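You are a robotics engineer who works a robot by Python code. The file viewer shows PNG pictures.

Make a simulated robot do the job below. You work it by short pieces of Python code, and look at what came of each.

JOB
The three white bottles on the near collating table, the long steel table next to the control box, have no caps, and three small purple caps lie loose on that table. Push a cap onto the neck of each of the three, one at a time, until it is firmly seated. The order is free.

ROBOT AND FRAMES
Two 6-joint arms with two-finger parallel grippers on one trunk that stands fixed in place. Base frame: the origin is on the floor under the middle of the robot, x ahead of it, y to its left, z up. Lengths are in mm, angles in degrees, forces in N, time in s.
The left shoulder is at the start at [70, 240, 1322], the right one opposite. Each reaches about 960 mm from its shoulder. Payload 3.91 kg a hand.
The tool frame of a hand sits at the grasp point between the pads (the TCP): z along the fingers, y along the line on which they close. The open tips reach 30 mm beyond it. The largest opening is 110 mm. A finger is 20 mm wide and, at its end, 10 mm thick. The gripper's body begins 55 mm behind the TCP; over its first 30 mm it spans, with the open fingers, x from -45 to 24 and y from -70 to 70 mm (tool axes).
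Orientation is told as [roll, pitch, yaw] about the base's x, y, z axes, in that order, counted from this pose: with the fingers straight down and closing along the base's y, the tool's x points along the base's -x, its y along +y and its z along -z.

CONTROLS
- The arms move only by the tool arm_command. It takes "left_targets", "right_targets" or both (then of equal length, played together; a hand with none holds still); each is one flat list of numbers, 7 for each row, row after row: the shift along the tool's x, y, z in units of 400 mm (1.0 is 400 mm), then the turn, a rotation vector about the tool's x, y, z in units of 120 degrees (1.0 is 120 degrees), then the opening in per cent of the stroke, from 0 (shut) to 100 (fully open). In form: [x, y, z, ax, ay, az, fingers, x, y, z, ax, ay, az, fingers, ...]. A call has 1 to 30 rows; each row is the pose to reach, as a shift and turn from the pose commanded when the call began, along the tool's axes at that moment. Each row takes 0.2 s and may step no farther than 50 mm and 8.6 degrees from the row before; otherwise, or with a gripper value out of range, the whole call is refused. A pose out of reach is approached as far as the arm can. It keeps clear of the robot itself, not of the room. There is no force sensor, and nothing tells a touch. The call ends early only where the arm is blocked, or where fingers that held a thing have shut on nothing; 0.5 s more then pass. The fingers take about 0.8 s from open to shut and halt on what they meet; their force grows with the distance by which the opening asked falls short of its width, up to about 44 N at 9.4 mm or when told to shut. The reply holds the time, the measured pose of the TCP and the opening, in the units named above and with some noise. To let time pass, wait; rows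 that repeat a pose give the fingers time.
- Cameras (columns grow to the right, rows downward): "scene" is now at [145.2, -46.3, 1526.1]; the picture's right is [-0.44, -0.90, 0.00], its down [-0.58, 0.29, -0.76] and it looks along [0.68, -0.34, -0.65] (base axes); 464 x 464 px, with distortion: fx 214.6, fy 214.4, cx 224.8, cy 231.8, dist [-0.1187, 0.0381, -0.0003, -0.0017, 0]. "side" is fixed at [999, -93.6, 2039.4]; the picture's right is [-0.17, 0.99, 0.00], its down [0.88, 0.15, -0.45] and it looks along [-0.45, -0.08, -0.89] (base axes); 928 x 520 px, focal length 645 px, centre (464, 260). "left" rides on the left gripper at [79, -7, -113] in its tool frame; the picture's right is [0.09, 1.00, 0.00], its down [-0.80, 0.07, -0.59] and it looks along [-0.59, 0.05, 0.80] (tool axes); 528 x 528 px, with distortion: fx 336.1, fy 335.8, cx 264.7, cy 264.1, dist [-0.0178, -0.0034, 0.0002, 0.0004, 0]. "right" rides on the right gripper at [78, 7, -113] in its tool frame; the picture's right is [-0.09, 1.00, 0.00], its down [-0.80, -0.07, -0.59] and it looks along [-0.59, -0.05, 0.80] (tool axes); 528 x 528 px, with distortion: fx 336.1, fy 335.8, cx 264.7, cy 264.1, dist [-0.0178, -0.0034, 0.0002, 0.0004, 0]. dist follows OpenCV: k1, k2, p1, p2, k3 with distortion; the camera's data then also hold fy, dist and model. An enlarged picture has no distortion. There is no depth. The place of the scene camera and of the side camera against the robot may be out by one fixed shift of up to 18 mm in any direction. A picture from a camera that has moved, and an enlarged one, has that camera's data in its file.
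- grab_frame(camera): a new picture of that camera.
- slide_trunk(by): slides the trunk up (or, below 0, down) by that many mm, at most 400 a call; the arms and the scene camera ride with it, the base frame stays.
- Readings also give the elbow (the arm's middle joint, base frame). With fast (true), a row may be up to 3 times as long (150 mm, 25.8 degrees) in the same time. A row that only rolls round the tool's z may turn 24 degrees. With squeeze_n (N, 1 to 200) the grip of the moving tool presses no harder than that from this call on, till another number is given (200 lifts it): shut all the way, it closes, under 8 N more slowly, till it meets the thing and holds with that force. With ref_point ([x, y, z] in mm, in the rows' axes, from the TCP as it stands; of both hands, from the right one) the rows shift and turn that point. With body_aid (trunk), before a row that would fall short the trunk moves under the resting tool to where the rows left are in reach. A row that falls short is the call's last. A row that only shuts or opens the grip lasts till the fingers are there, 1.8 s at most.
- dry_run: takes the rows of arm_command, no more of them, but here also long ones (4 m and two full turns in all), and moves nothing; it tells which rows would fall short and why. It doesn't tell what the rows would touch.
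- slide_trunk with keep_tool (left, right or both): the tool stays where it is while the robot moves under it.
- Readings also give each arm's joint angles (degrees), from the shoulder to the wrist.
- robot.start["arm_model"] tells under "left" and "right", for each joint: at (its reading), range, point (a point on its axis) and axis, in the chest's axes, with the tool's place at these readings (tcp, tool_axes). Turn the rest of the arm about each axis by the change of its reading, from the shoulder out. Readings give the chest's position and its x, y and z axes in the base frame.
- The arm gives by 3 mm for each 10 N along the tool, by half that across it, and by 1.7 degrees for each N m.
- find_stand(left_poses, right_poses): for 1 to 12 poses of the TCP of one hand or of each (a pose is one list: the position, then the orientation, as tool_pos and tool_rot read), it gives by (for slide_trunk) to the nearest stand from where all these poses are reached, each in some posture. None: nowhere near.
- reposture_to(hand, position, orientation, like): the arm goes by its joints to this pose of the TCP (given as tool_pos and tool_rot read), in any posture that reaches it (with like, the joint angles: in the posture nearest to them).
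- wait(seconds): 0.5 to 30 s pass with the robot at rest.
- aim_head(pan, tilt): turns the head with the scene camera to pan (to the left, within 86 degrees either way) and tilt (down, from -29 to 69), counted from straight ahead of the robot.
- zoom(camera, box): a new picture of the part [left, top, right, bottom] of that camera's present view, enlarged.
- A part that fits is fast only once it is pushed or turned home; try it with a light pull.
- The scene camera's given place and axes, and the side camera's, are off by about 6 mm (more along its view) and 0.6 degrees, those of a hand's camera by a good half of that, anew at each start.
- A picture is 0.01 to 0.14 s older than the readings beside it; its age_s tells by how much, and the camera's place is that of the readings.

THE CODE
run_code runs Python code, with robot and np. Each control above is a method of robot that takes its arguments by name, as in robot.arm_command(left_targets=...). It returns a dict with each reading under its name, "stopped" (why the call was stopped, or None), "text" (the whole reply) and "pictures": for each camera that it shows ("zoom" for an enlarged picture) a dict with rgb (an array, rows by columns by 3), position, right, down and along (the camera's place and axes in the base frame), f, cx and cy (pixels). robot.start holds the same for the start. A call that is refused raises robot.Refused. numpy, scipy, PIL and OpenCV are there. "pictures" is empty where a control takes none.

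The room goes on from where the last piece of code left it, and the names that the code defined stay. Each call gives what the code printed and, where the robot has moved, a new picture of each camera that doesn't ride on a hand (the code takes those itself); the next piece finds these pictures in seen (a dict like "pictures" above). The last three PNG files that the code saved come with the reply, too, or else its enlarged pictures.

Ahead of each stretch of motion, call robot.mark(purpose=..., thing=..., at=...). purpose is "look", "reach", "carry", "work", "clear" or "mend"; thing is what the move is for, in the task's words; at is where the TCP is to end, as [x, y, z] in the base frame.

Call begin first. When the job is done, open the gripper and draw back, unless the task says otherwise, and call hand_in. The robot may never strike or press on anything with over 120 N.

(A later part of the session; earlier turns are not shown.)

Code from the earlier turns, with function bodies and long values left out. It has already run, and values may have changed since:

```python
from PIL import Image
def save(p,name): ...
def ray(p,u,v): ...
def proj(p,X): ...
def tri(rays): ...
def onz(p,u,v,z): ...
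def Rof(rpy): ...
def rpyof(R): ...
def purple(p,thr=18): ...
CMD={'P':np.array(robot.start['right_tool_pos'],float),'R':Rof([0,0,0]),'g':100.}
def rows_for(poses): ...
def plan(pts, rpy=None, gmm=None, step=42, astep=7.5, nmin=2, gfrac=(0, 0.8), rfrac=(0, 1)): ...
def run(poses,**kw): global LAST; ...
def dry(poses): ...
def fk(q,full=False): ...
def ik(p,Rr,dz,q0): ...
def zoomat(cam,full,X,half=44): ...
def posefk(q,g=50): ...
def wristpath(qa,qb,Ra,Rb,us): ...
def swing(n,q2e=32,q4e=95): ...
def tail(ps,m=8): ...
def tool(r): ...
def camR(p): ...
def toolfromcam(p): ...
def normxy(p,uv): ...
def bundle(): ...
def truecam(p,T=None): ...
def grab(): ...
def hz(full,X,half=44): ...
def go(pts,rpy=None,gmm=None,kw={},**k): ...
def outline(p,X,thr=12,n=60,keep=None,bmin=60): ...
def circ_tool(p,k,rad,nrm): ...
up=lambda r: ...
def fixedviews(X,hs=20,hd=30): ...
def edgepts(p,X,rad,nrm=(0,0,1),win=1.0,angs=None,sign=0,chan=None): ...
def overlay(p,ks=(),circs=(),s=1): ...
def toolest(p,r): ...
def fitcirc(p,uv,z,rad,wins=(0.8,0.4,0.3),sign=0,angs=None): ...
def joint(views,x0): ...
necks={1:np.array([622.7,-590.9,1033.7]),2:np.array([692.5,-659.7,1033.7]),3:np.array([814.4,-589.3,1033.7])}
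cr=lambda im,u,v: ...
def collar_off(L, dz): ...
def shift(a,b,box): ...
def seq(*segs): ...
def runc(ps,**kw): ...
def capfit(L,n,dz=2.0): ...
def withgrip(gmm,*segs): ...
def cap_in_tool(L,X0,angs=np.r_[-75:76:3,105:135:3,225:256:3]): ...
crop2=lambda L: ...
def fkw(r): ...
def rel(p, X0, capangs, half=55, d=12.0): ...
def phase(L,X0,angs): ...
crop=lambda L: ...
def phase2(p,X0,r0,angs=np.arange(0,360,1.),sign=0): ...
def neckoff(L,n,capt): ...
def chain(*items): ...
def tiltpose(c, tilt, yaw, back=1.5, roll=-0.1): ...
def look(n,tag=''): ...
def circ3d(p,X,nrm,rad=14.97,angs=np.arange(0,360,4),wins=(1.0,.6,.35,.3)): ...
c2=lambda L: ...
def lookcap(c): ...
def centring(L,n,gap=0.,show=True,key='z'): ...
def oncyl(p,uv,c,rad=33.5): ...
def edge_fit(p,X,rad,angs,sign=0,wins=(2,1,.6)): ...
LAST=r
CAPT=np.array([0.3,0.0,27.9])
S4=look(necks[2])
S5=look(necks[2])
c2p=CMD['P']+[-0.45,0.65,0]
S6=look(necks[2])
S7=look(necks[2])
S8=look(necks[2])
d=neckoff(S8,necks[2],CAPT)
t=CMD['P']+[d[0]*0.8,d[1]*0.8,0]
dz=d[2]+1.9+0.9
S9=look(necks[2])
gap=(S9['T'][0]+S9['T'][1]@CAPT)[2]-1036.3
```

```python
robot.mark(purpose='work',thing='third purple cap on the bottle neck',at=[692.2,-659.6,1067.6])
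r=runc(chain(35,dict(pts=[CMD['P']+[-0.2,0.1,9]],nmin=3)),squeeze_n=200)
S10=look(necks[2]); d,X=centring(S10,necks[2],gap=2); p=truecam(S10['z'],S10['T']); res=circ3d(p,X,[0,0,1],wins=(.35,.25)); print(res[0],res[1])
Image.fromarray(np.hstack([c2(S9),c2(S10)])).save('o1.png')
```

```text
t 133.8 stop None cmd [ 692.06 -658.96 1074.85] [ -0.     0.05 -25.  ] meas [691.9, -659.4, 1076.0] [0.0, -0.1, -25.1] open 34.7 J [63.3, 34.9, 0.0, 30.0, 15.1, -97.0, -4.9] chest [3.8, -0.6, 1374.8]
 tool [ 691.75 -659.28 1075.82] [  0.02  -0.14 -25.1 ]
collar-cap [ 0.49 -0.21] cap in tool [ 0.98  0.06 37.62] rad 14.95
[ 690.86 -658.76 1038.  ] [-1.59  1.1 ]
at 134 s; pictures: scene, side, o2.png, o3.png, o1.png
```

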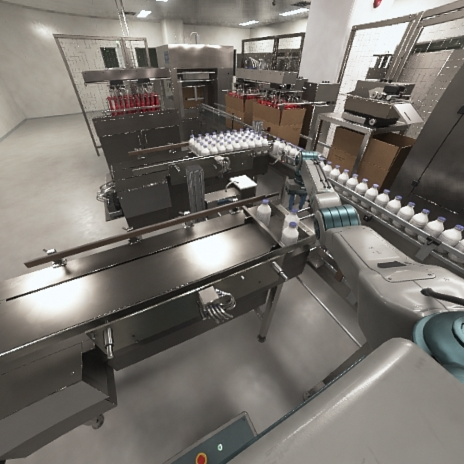

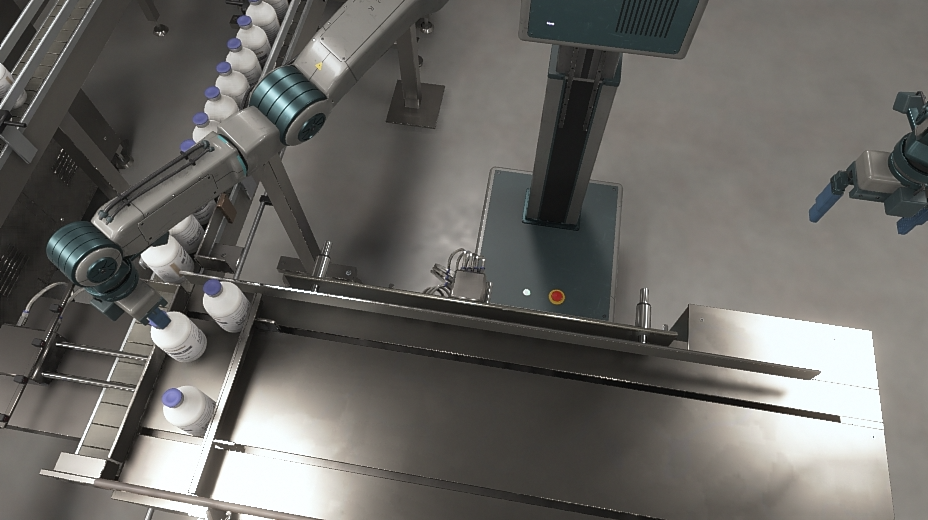

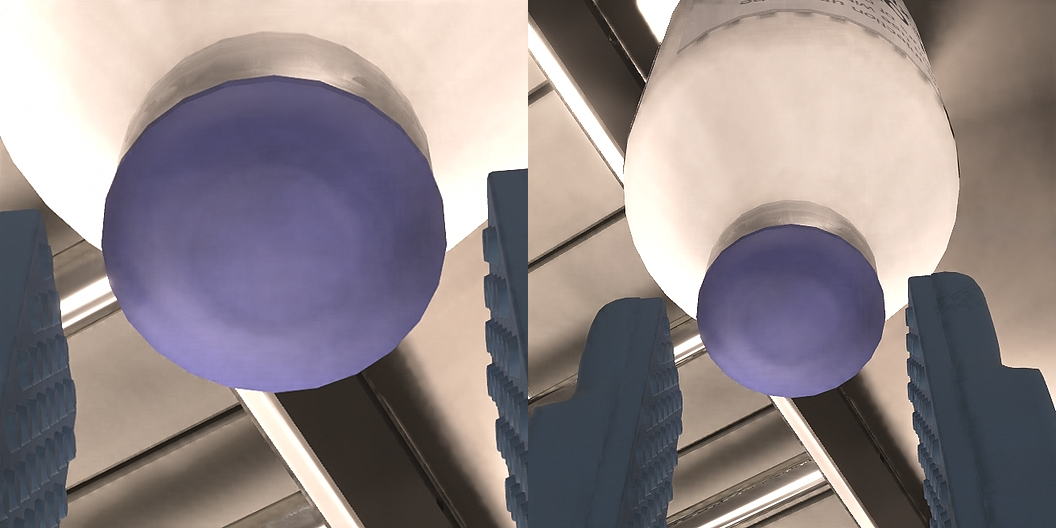

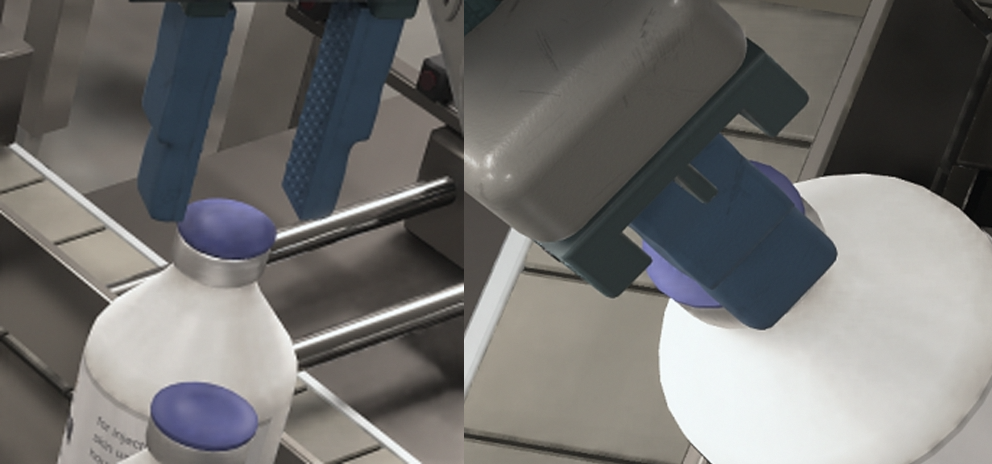

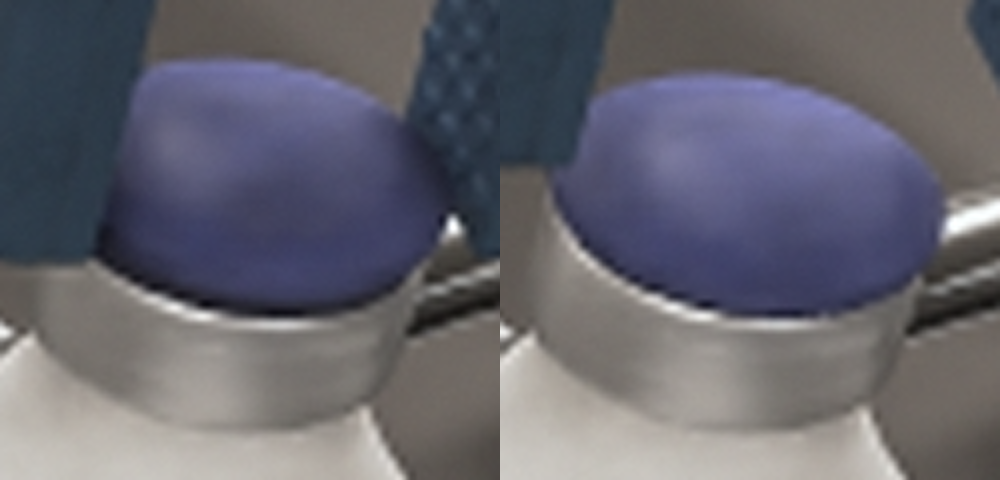

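```python
c0=CMD['P']+[-1.0,0.45,0]; c0[2]=1067.2
r=runc(chain(4,dict(pts=[c0+[0,0,1]],nmin=2),dict(pts=[c0+22*np.array([.06,-.11,-1])],rpy=[0.55,0.6,-25],nmin=6)))
S11=look(necks[2])
r=runc(chain(dict(pts=[c0],rpy=[0,0.05,-25],nmin=5),dict(pts=[c0+[0,0,5]],nmin=2),35))
S12=look(necks[2]); d,X=centring(S12,necks[2]); print('outline',shift(S10['side'],S12['side'],(370,400,560,515)))
Image.fromarray(np.hstack([c2(S10),c2(S11),c2(S12)])).save('o1.png')
```

```text
t 136.6 stop None cmd [ 692.38 -660.93 1045.2 ] [  0.55   0.6  -25.  ] meas [691.6, -658.8, 1068.0] [0.3, -0.3, -25.0] open 3.0 J [66.5, 34.4, 0.0, 22.2, 13.5, -92.3, -6.4] chest [-3.2, 5.4, 1374.9]
 tool [ 691.23 -658.66 1067.82] [  0.27  -0.28 -25.08]
t 138.7 stop None cmd [ 691.06 -658.51 1072.2 ] [ -0.     0.05 -25.  ] meas [691.4, -657.3, 1072.4] [-0.1, 0.2, -25.1] open 35.4 J [63.0, 34.8, 0.0, 30.1, 15.2, -97.1, -4.8] chest [4.7, 0.1, 1373.9]
 tool [ 690.87 -657.6  1073.02] [ -0.03   0.23 -25.15]
collar-cap [-0.3   0.14] cap in tool [-1.57 -1.05 36.82] rad 15.05
outline (array([0.07, 0.02]), 0.999)
at 139 s; pictures: scene, side, o2.png, o3.png, o1.png
```

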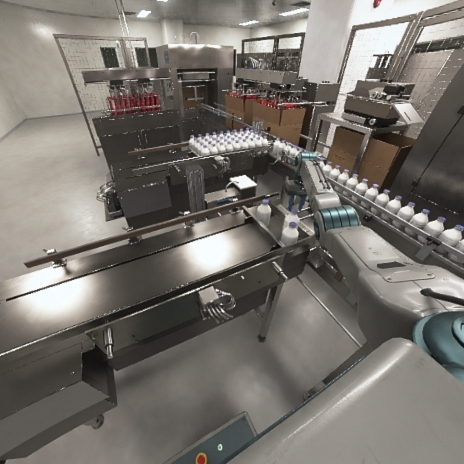

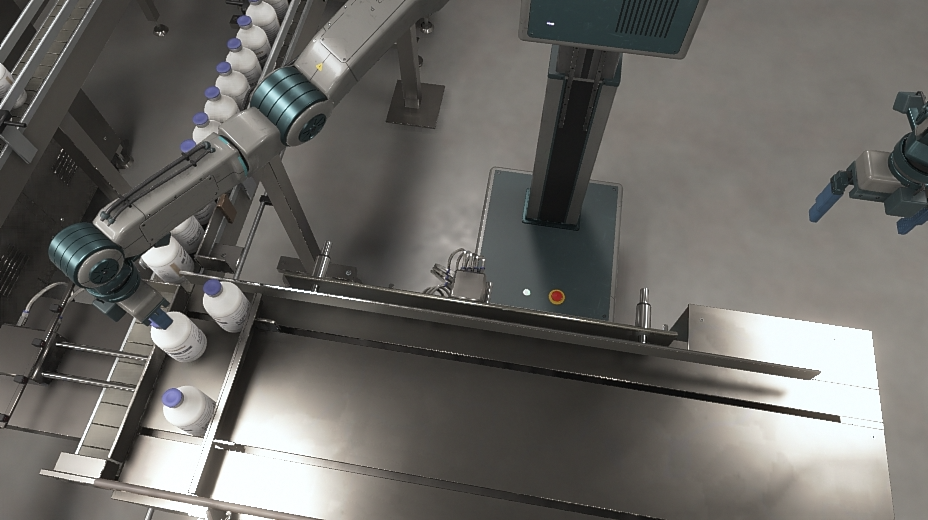

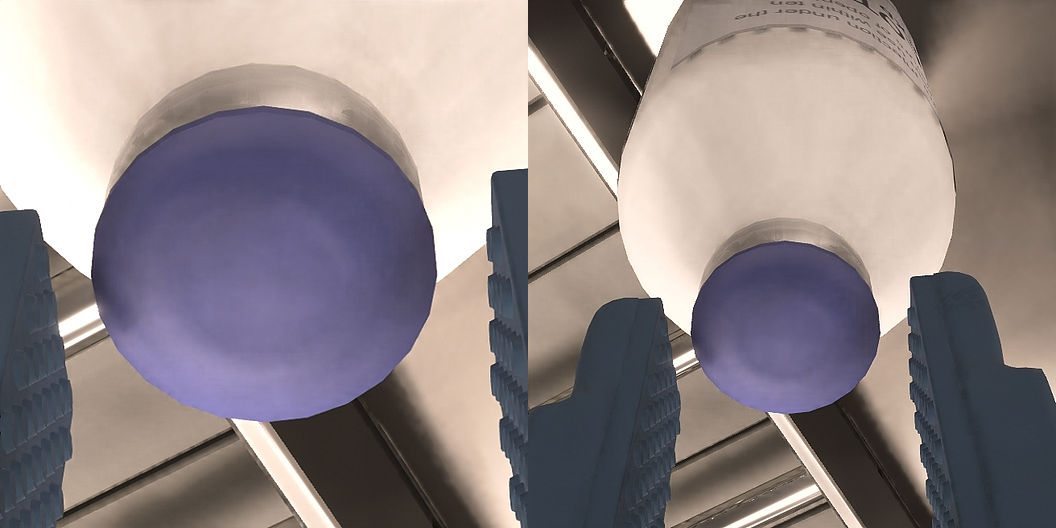

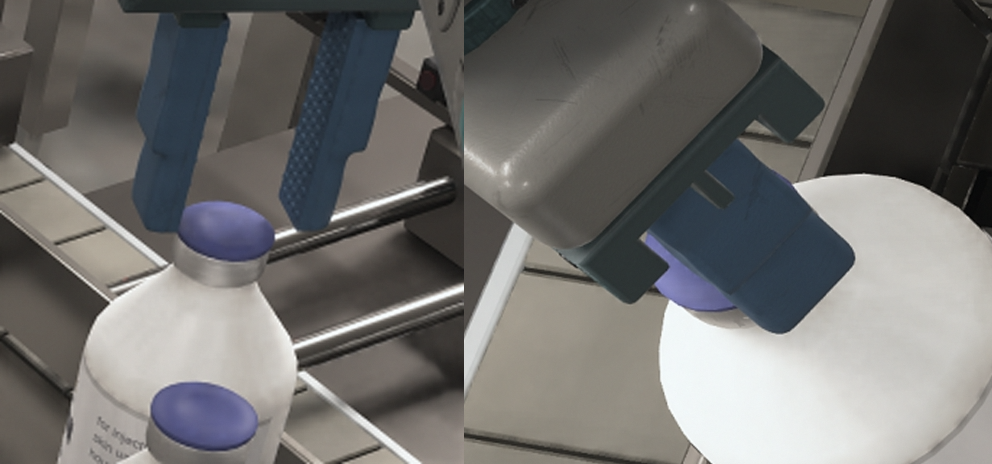

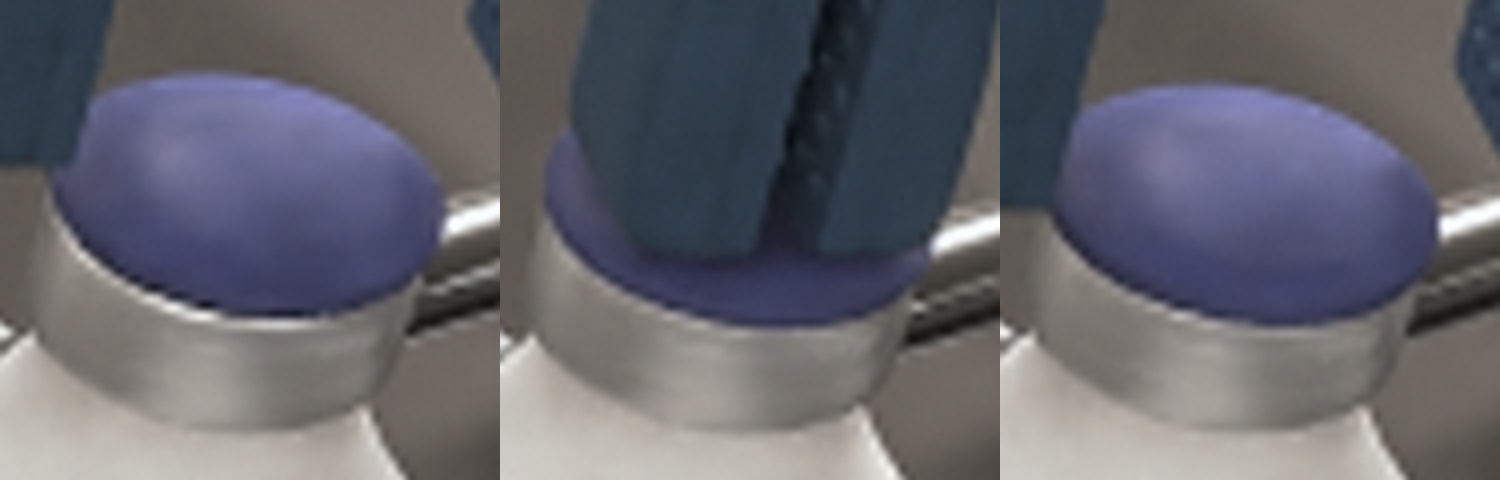

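```python
r=runc(plan([CMD['P']+CMD['R']@np.array([-0.8,-1.0,8.2])],nmin=3))
S13=look(necks[2]); d,X=centring(S13,necks[2])
```

```text
t 139.7 stop None cmd [ 691.35 -659.75 1064.  ] [ -0.     0.05 -25.  ] meas [692.3, -661.0, 1064.3] [-0.1, 0.2, -25.1] open 35.4 J [63.3, 34.7, 0.0, 28.3, 15.0, -95.7, -5.2] chest [4.7, 0.1, 1373.9]
 tool [ 692.46 -659.8  1064.27] [ -0.04   0.23 -25.14]
collar-cap [-0.25  0.09] cap in tool [-0.53  0.33 28.07] rad 15.02
at 140 s; pictures: scene, side, o2.png, o3.png, o1.png
```

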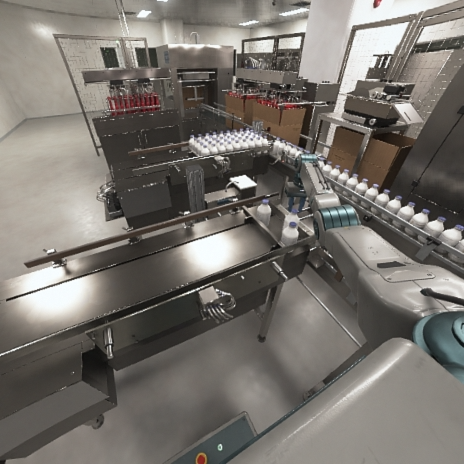

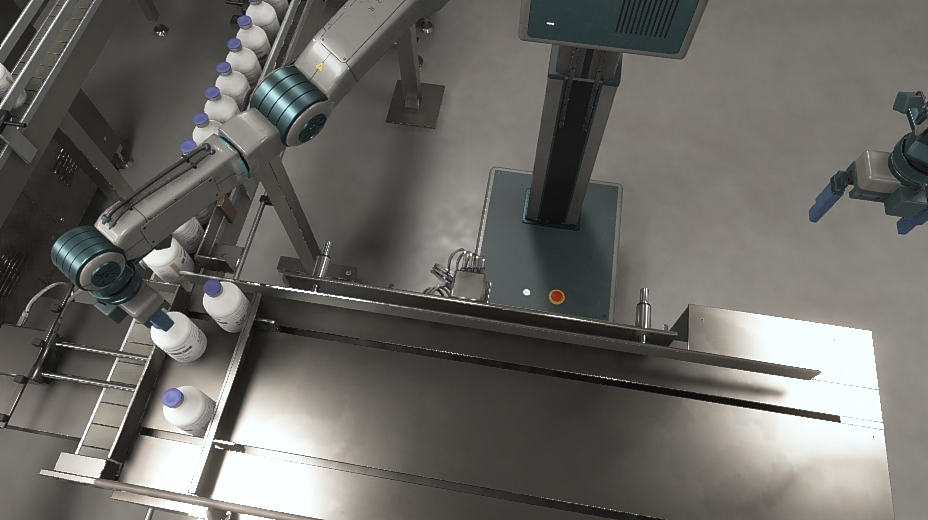

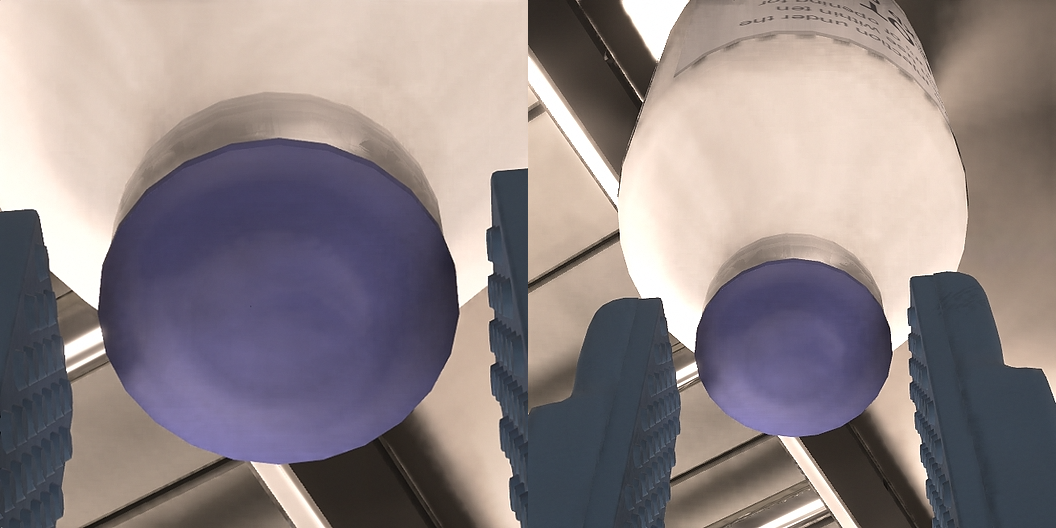

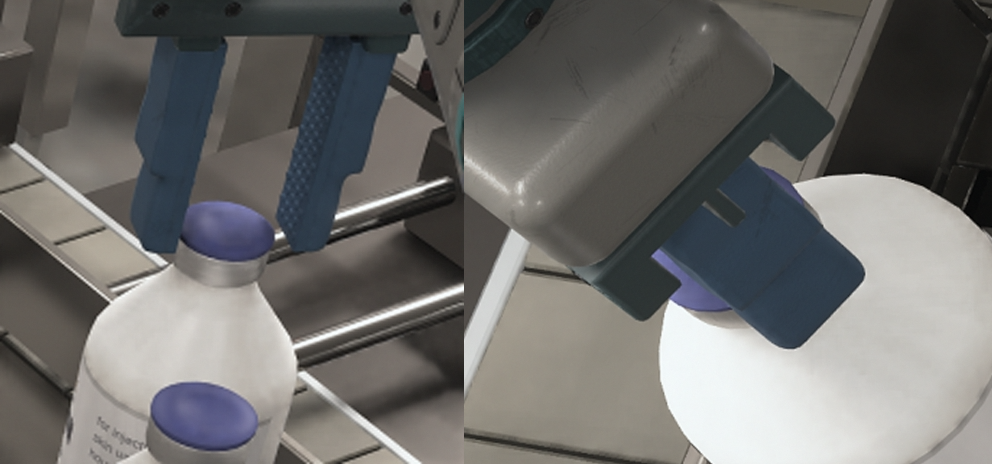

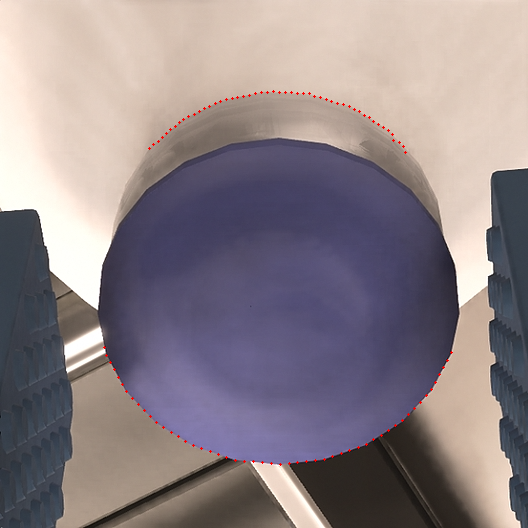

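```python
z0=CMD['P'].copy()
r=runc(chain(0,dict(pts=[z0+[0,0,3.8]],nmin=4)),squeeze_n=10)
S14=look(necks[2]); gap=S14['T'][0][2]-S13['T'][0][2]; print(gap); centring(S14,necks[2]+[0,0,gap]); print('outline',shift(S13['side'],S14['side'],(370,400,560,515)))
Image.fromarray(np.hstack([c2(S13),c2(S14)])).save('o1.png')
```

```text
t 141.7 stop None cmd [ 691.35 -659.75 1067.8 ] [ -0.     0.05 -25.  ] meas [692.0, -660.1, 1065.6] [-0.1, 0.2, -25.1] open 28.9 J [63.3, 34.8, 0.0, 28.6, 15.0, -95.9, -5.2] chest [5.0, -0.3, 1373.9]
 tool [ 691.67 -660.18 1065.99] [  0.     0.25 -25.06]
1.7253422794765356
collar-cap [-0.23  0.09] cap in tool [-0.34 -0.1  28.07] rad 14.98
outline (array([-2.58,  0.49]), 0.967)
at 142 s; pictures: scene, side, o2.png, o3.png, o1.png
```

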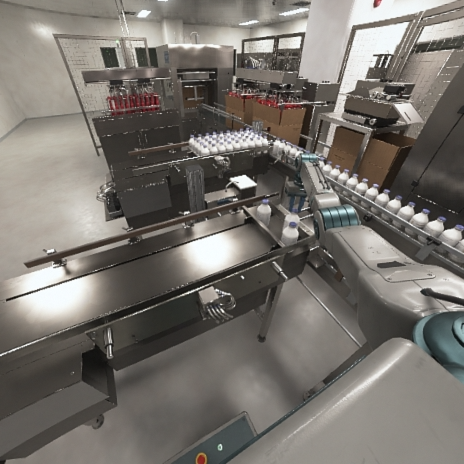

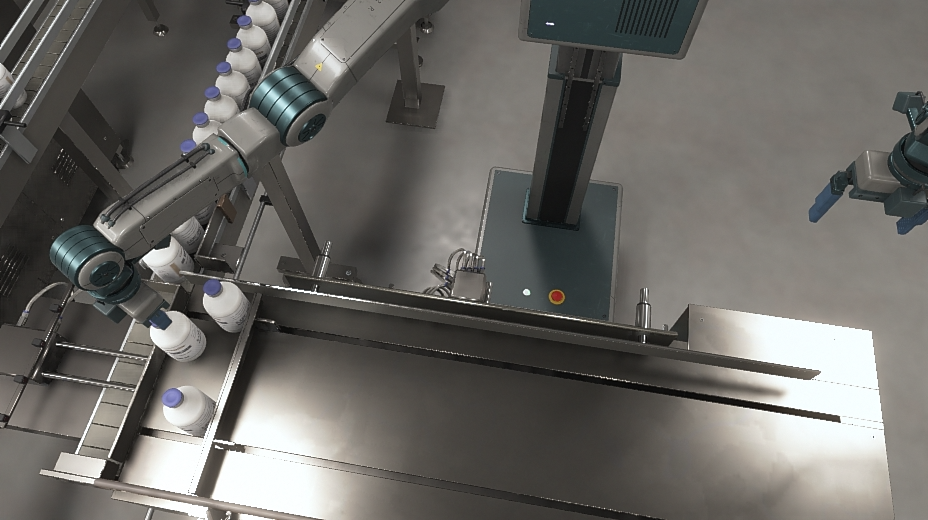

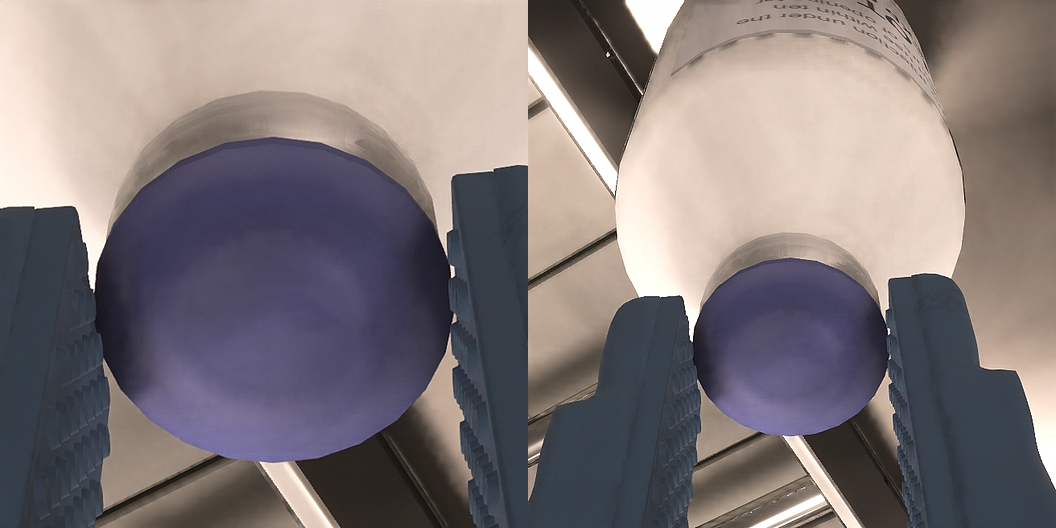

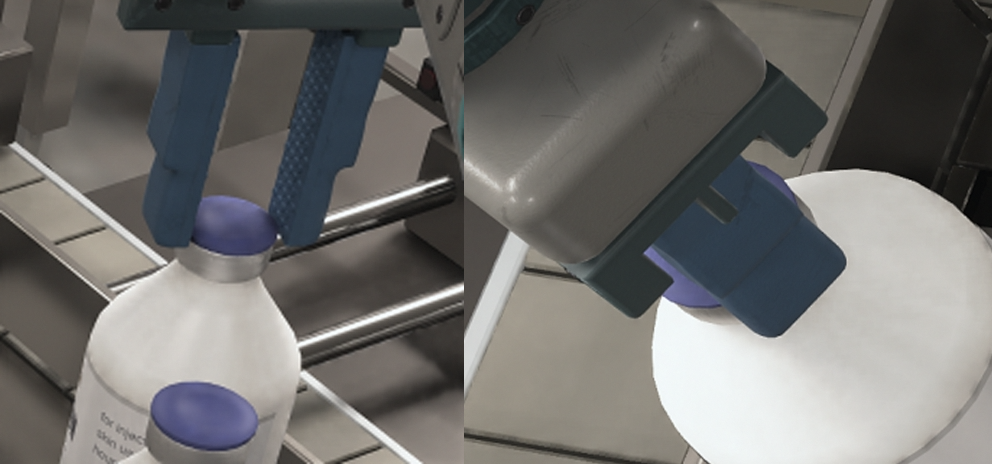

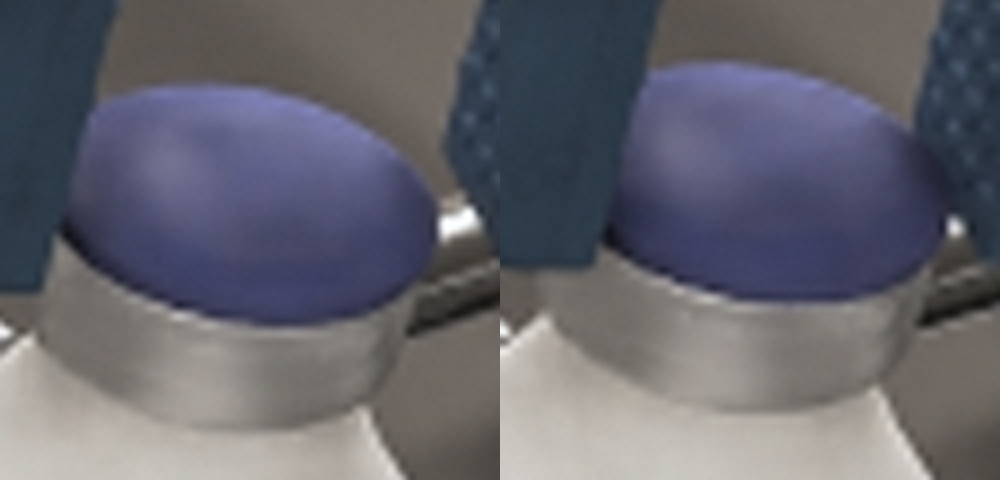

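```python
robot.mark(purpose='clear',thing='capped middle bottle',at=[692,-659.8,1064])
r=runc(chain(dict(pts=[z0],nmin=3),42))
robot.mark(purpose='reach',thing='cap on the far bottle',at=[808.5,-587,1065])
necks[3]=np.array([813.0,-588.8,1034.3])
p,rpy=tiltpose(necks[3]+[0,0,7],23,-25,back=2.0); print(p)
ps=plan([CMD['P']+[0,0,60],p+[-10,-5,40],p],rpy=rpy,rfrac=(0.1,0.9),step=34)
print(np.array([x for x,_,_ in ps]))
r=runc(ps,squeeze_n=200)
U1=look(necks[3]); U1['z2']=hz(U1['full'],necks[3]+[0,0,-3]); d,X=centring(U1,necks[3],key='z2')
```

```text
t 143.2 stop None cmd [ 691.35 -659.75 1064.  ] [ -0.     0.05 -25.  ] meas [692.4, -660.0, 1063.2] [-0.1, 0.3, -25.1] open 42.0 J [63.6, 34.7, 0.0, 27.7, 14.8, -95.4, -5.3] chest [4.7, 0.2, 1373.9]
[ 808.82 -586.85 1072.78]
[[ 692.29 -659.16 1073.24]
 [ 705.89 -650.58 1094.59]
 [ 731.88 -634.23 1104.88]
 [ 759.48 -616.96 1104.86]
 [ 786.25 -600.35 1096.72]
 [ 805.16 -588.9  1081.05]
 [ 808.82 -586.85 1072.78]]
t 145.1 stop None cmd [ 808.82 -586.85 1072.78] [ -0.1 -23.1 -25. ] meas [809.3, -583.8, 1073.7] [-0.4, -22.8, -25.2] open 42.0 J [62.0, 25.7, 0.0, 34.1, 10.1, -75.4, 4.0] chest [4.7, 0.4, 1373.9]
 tool [ 809.47 -584.54 1073.63] [ -0.29 -22.75 -25.17]
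collar-cap [-0.12  0.18] cap in tool [ 8.36 -2.07 37.1 ] rad 15.04
at 145 s; pictures: scene, side, o2.png, o3.png, o1.png
```

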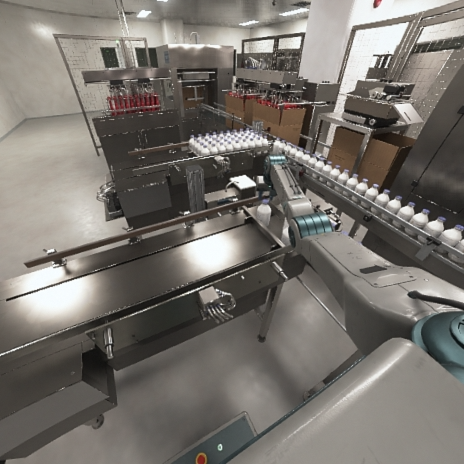

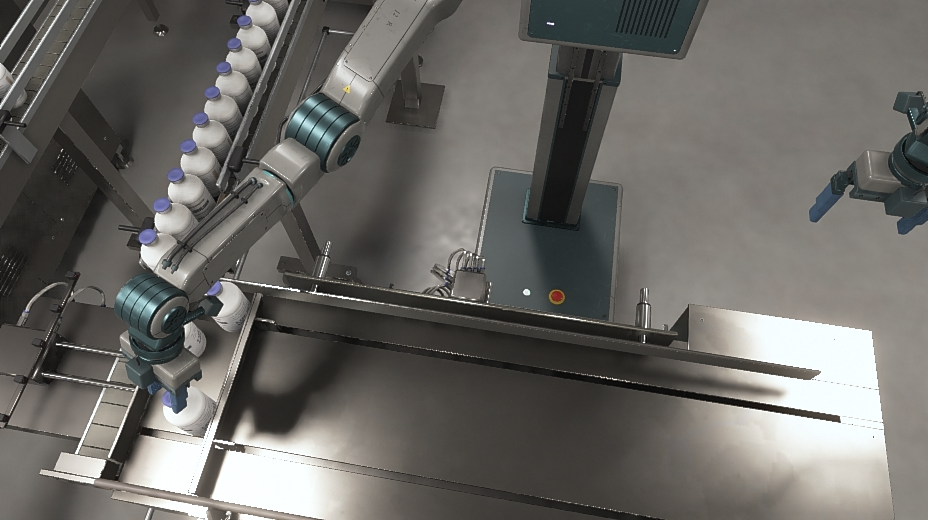

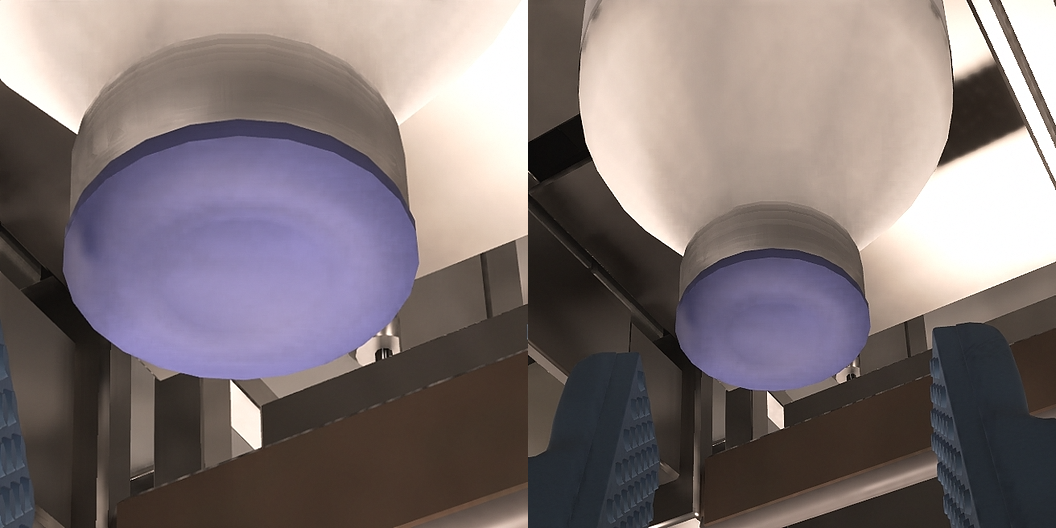

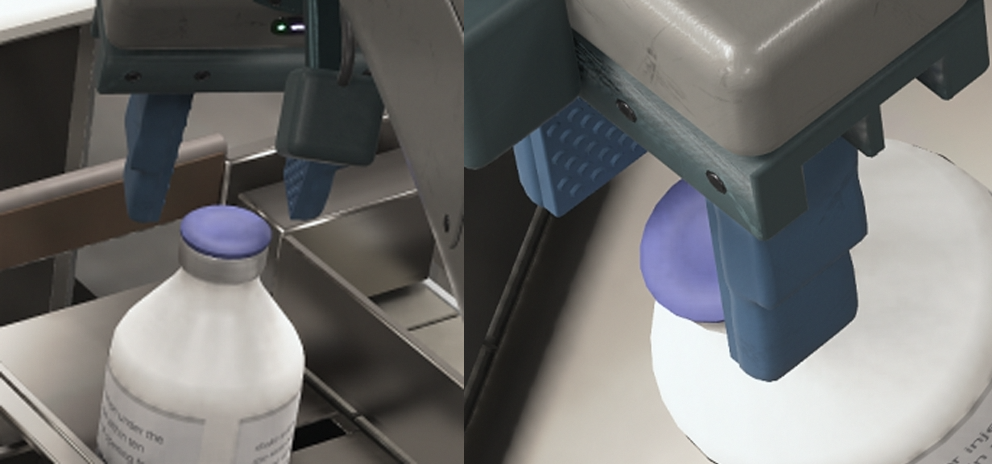

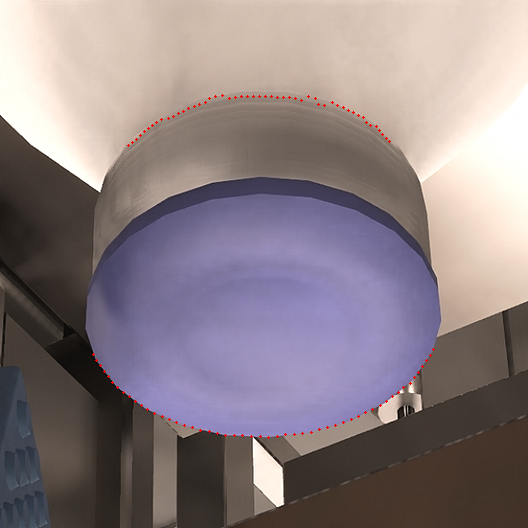

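```python
r=runc(plan([CMD['P']+CMD['R']@np.array([1.5,-1.6,8.7])],gmm=35,nmin=3))
U2=look(necks[3]); d,X=centring(U2,necks[3])
```

```text
t 146.0 stop None cmd [ 809.98 -589.18 1064.2 ] [ -0.1 -23.1 -25. ] meas [809.8, -586.8, 1064.8] [-0.3, -23.1, -25.1] open 34.2 J [62.2, 25.7, 0.0, 32.3, 10.1, -73.5, 3.6] chest [5.0, 0.5, 1373.9]
 tool [ 809.61 -587.07 1064.99] [ -0.3  -23.02 -25.07]
collar-cap [-0.2  0.4] cap in tool [ 7.65  0.47 28.03] rad 14.99
at 146 s; pictures: scene, side, o2.png, o3.png, o1.png
```

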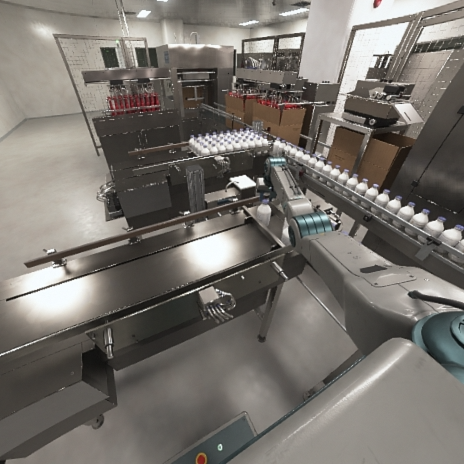

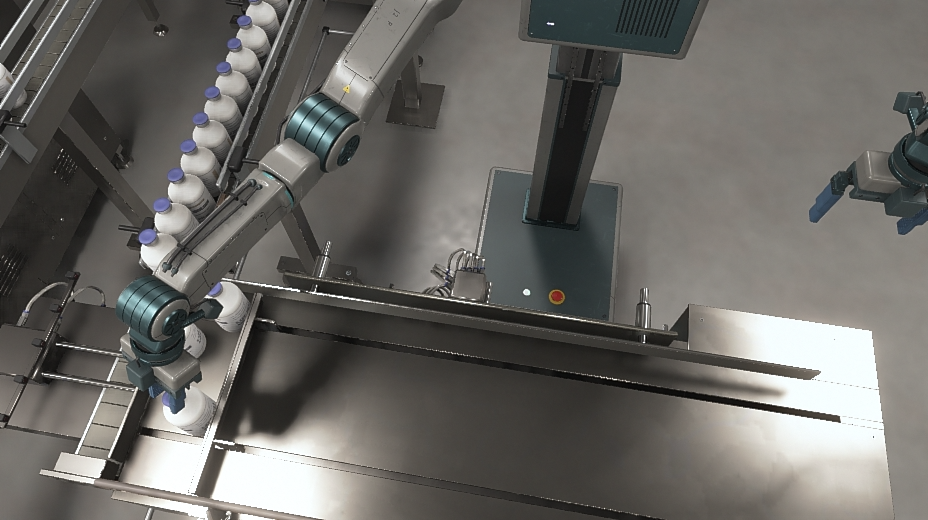

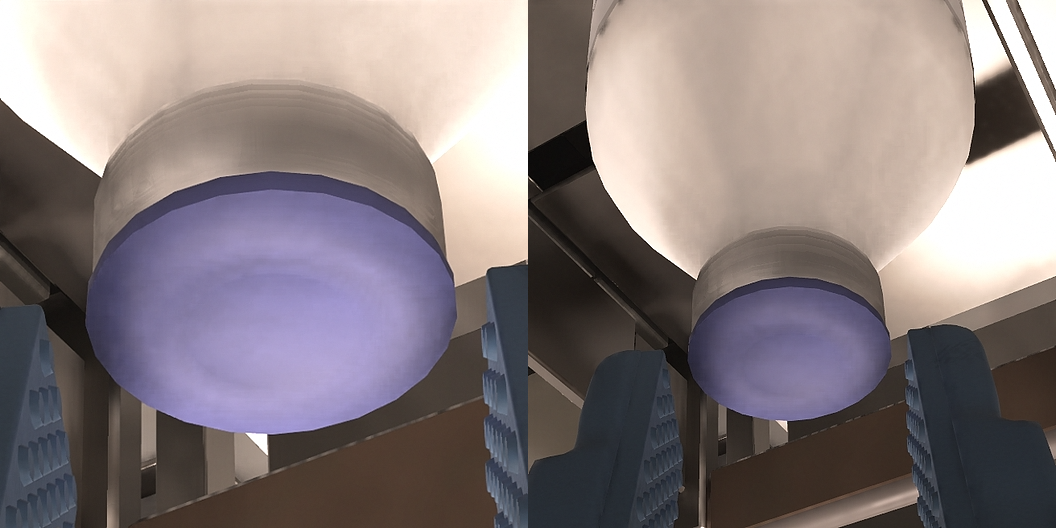

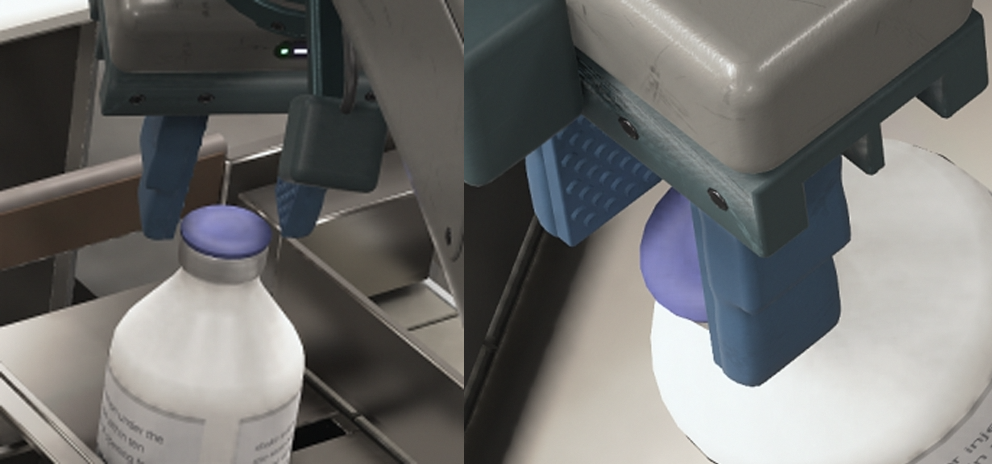

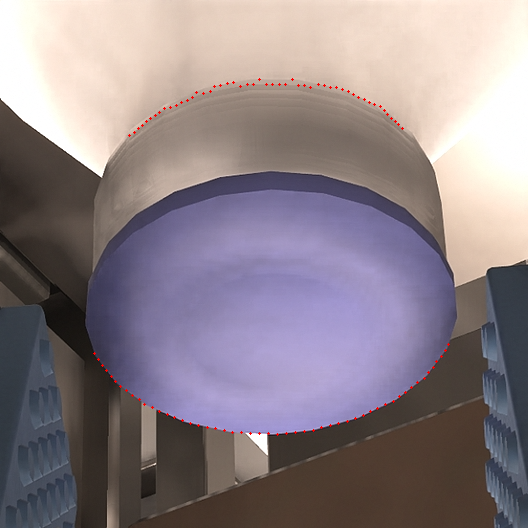

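```python
U2b=look(necks[3])
save(U2b['full'] if 'rgb' in U2b['full'] else U2b['full']['right'],'o1.png')
```

```text
tool [ 809.61 -587.07 1064.99] [ -0.3  -23.02 -25.07]
at 146 s; pictures: o2.png, o3.png, o1.png
```

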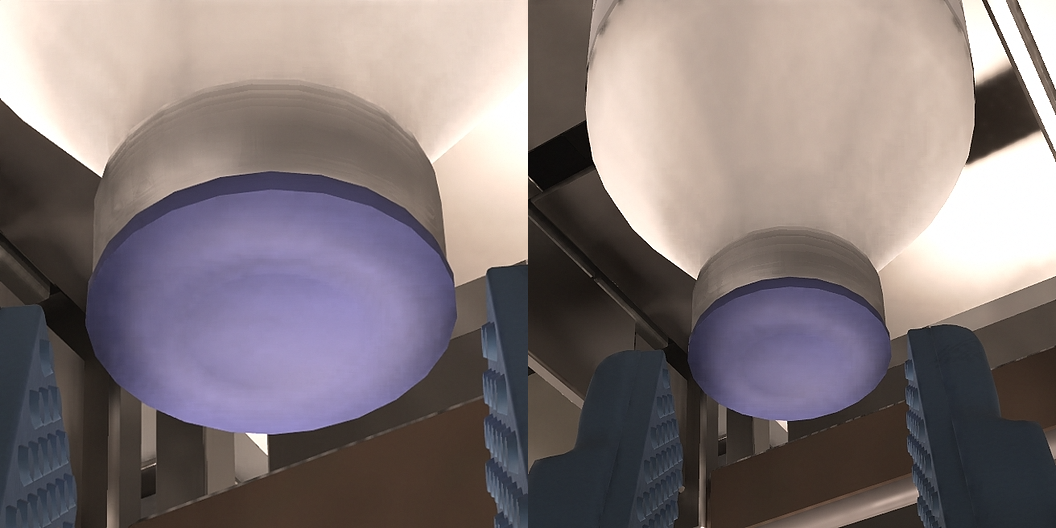

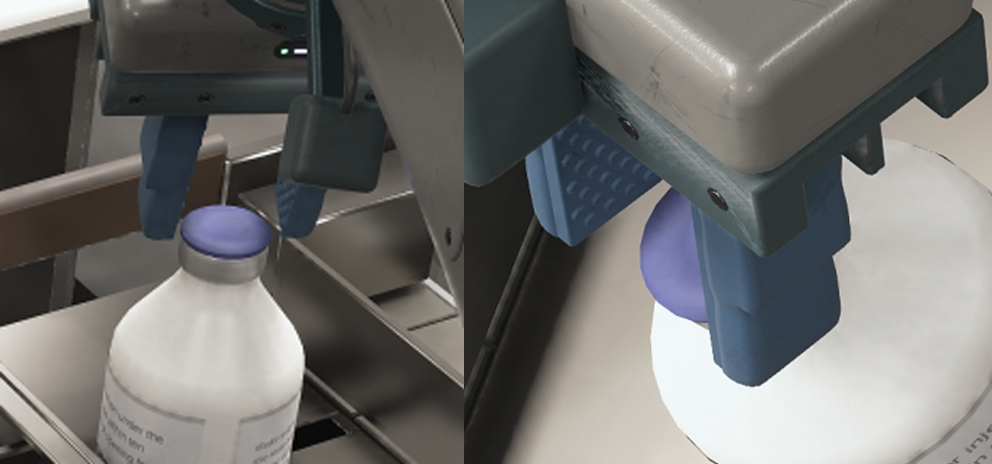

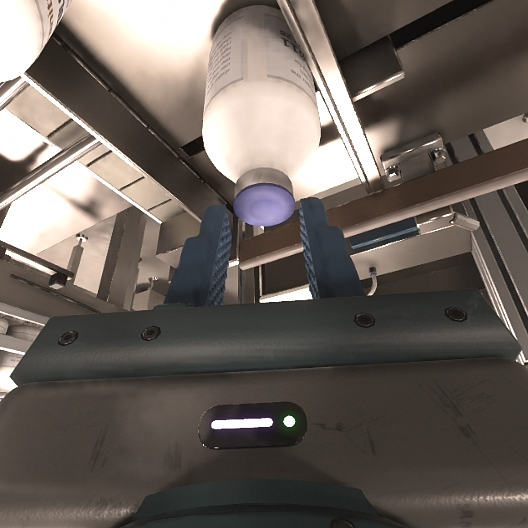

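```python
z0=CMD['P'].copy()
robot.mark(purpose='work',thing='purple cap on the far white bottle (light pull to check it)',at=[float(x) for x in z0+[0,0,4]])
r=runc(chain(0,dict(pts=[z0+[0,0,4]],nmin=4)),squeeze_n=10)
U3=look(necks[3])
Image.fromarray(np.hstack([c2(U2b),c2(U3)])).save('o1.png')
```

```text
t 148.0 stop None cmd [ 809.98 -589.18 1068.2 ] [ -0.1 -23.1 -25. ] meas [810.9, -590.5, 1068.5] [0.3, -22.9, -25.2] open 28.8 J [63.0, 25.9, 0.0, 31.4, 10.5, -73.4, 3.2] chest [4.7, -0.6, 1373.3]
 tool [ 810.89 -589.56 1068.78] [  0.26 -22.86 -25.26]
at 148 s; pictures: scene, side, o2.png, o3.png, o1.png
```

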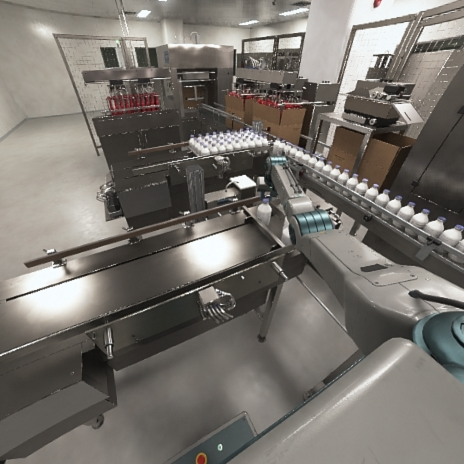

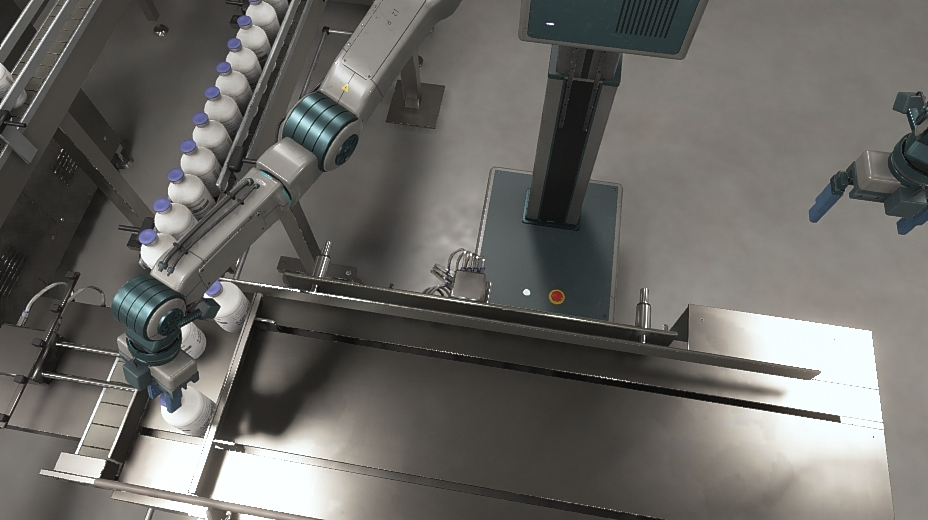

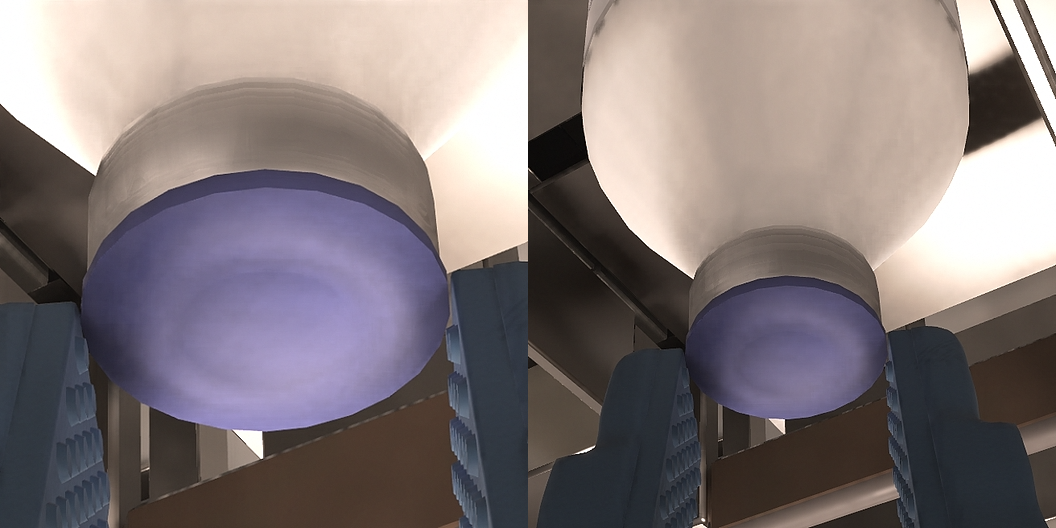

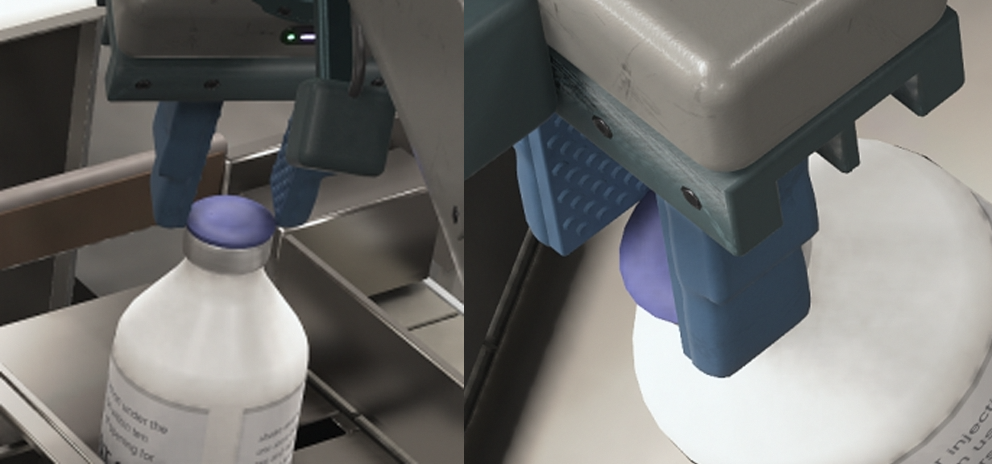

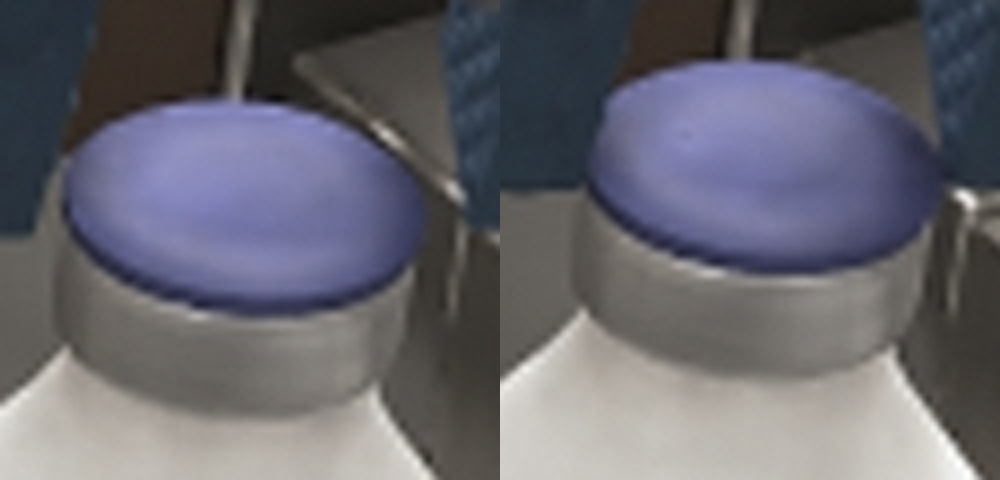

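```python
print(shift(U2b['z'],U3['z'],(150,60,390,130)), shift(U2b['z'],U3['z'],(150,155,390,225)))
centring(U2b,necks[3],show=False); centring(U3,necks[3]+[0,0,3.7])
ps=chain(dict(pts=[z0],nmin=3),45)
print(robot.dry_run(right_targets=rows_for(ps))['text'])
ps2=chain(dict(pts=[z0],nmin=3),45,dict(pts=[z0+[-15,7,70],[770,-550,1175],[700,-470,1175]],rpy=[0,-30,-25],gmm=110,gfrac=(0.3,0.9)))
print(len(ps2),robot.dry_run(right_targets=rows_for(ps2))['text'])
print(LAST['text'])
```

```text
(array([-6.49, -2.12]), 0.98) (array([-5.63, -1.88]), 0.987)
collar-cap [-0.21  0.4 ] cap in tool [ 7.65  0.47 28.03] rad 14.99
collar-cap [0.03 0.03] cap in tool [ 8.09  0.05 27.93] rad 14.93
every row is in reach
11 every row is in reach
time_s: 148.0
left_tool_pos: [449.8, 376.9, 1263.4]
left_tool_rot: [-0.1, 0.1, 0.0]
left_opening: 109.9
left_joint angles: [-17.3, 143.9, 0.0, 122.4, 131.1, -48.3, 25.0]
left_elbow: [187.2, 483.2, 1684.7]
right_tool_pos: [810.9, -590.5, 1068.5]
right_tool_rot: [0.3, -22.9, -25.2]
right_opening: 28.8
right_joint angles: [63.0, 25.9, 0.0, 31.4, 10.5, -73.4, 3.2]
right_elbow: [408.7, -419.1, 1225.3]
right joints allow a turn about the tool's z of: [170.0, -170.0]
trunk travel left (down, up): [-869.0, 71.0]
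chest position: [4.7, -0.6, 1373.3]
chest axes: [[1.0, 0.0, -0.0037], [0.0, 1.0, 0.0004], [0.0037, -0.0004, 1.0]]
head pan, tilt: [-26.2, 40.5]
at 148 s; pictures: scene, side, o1.png
```

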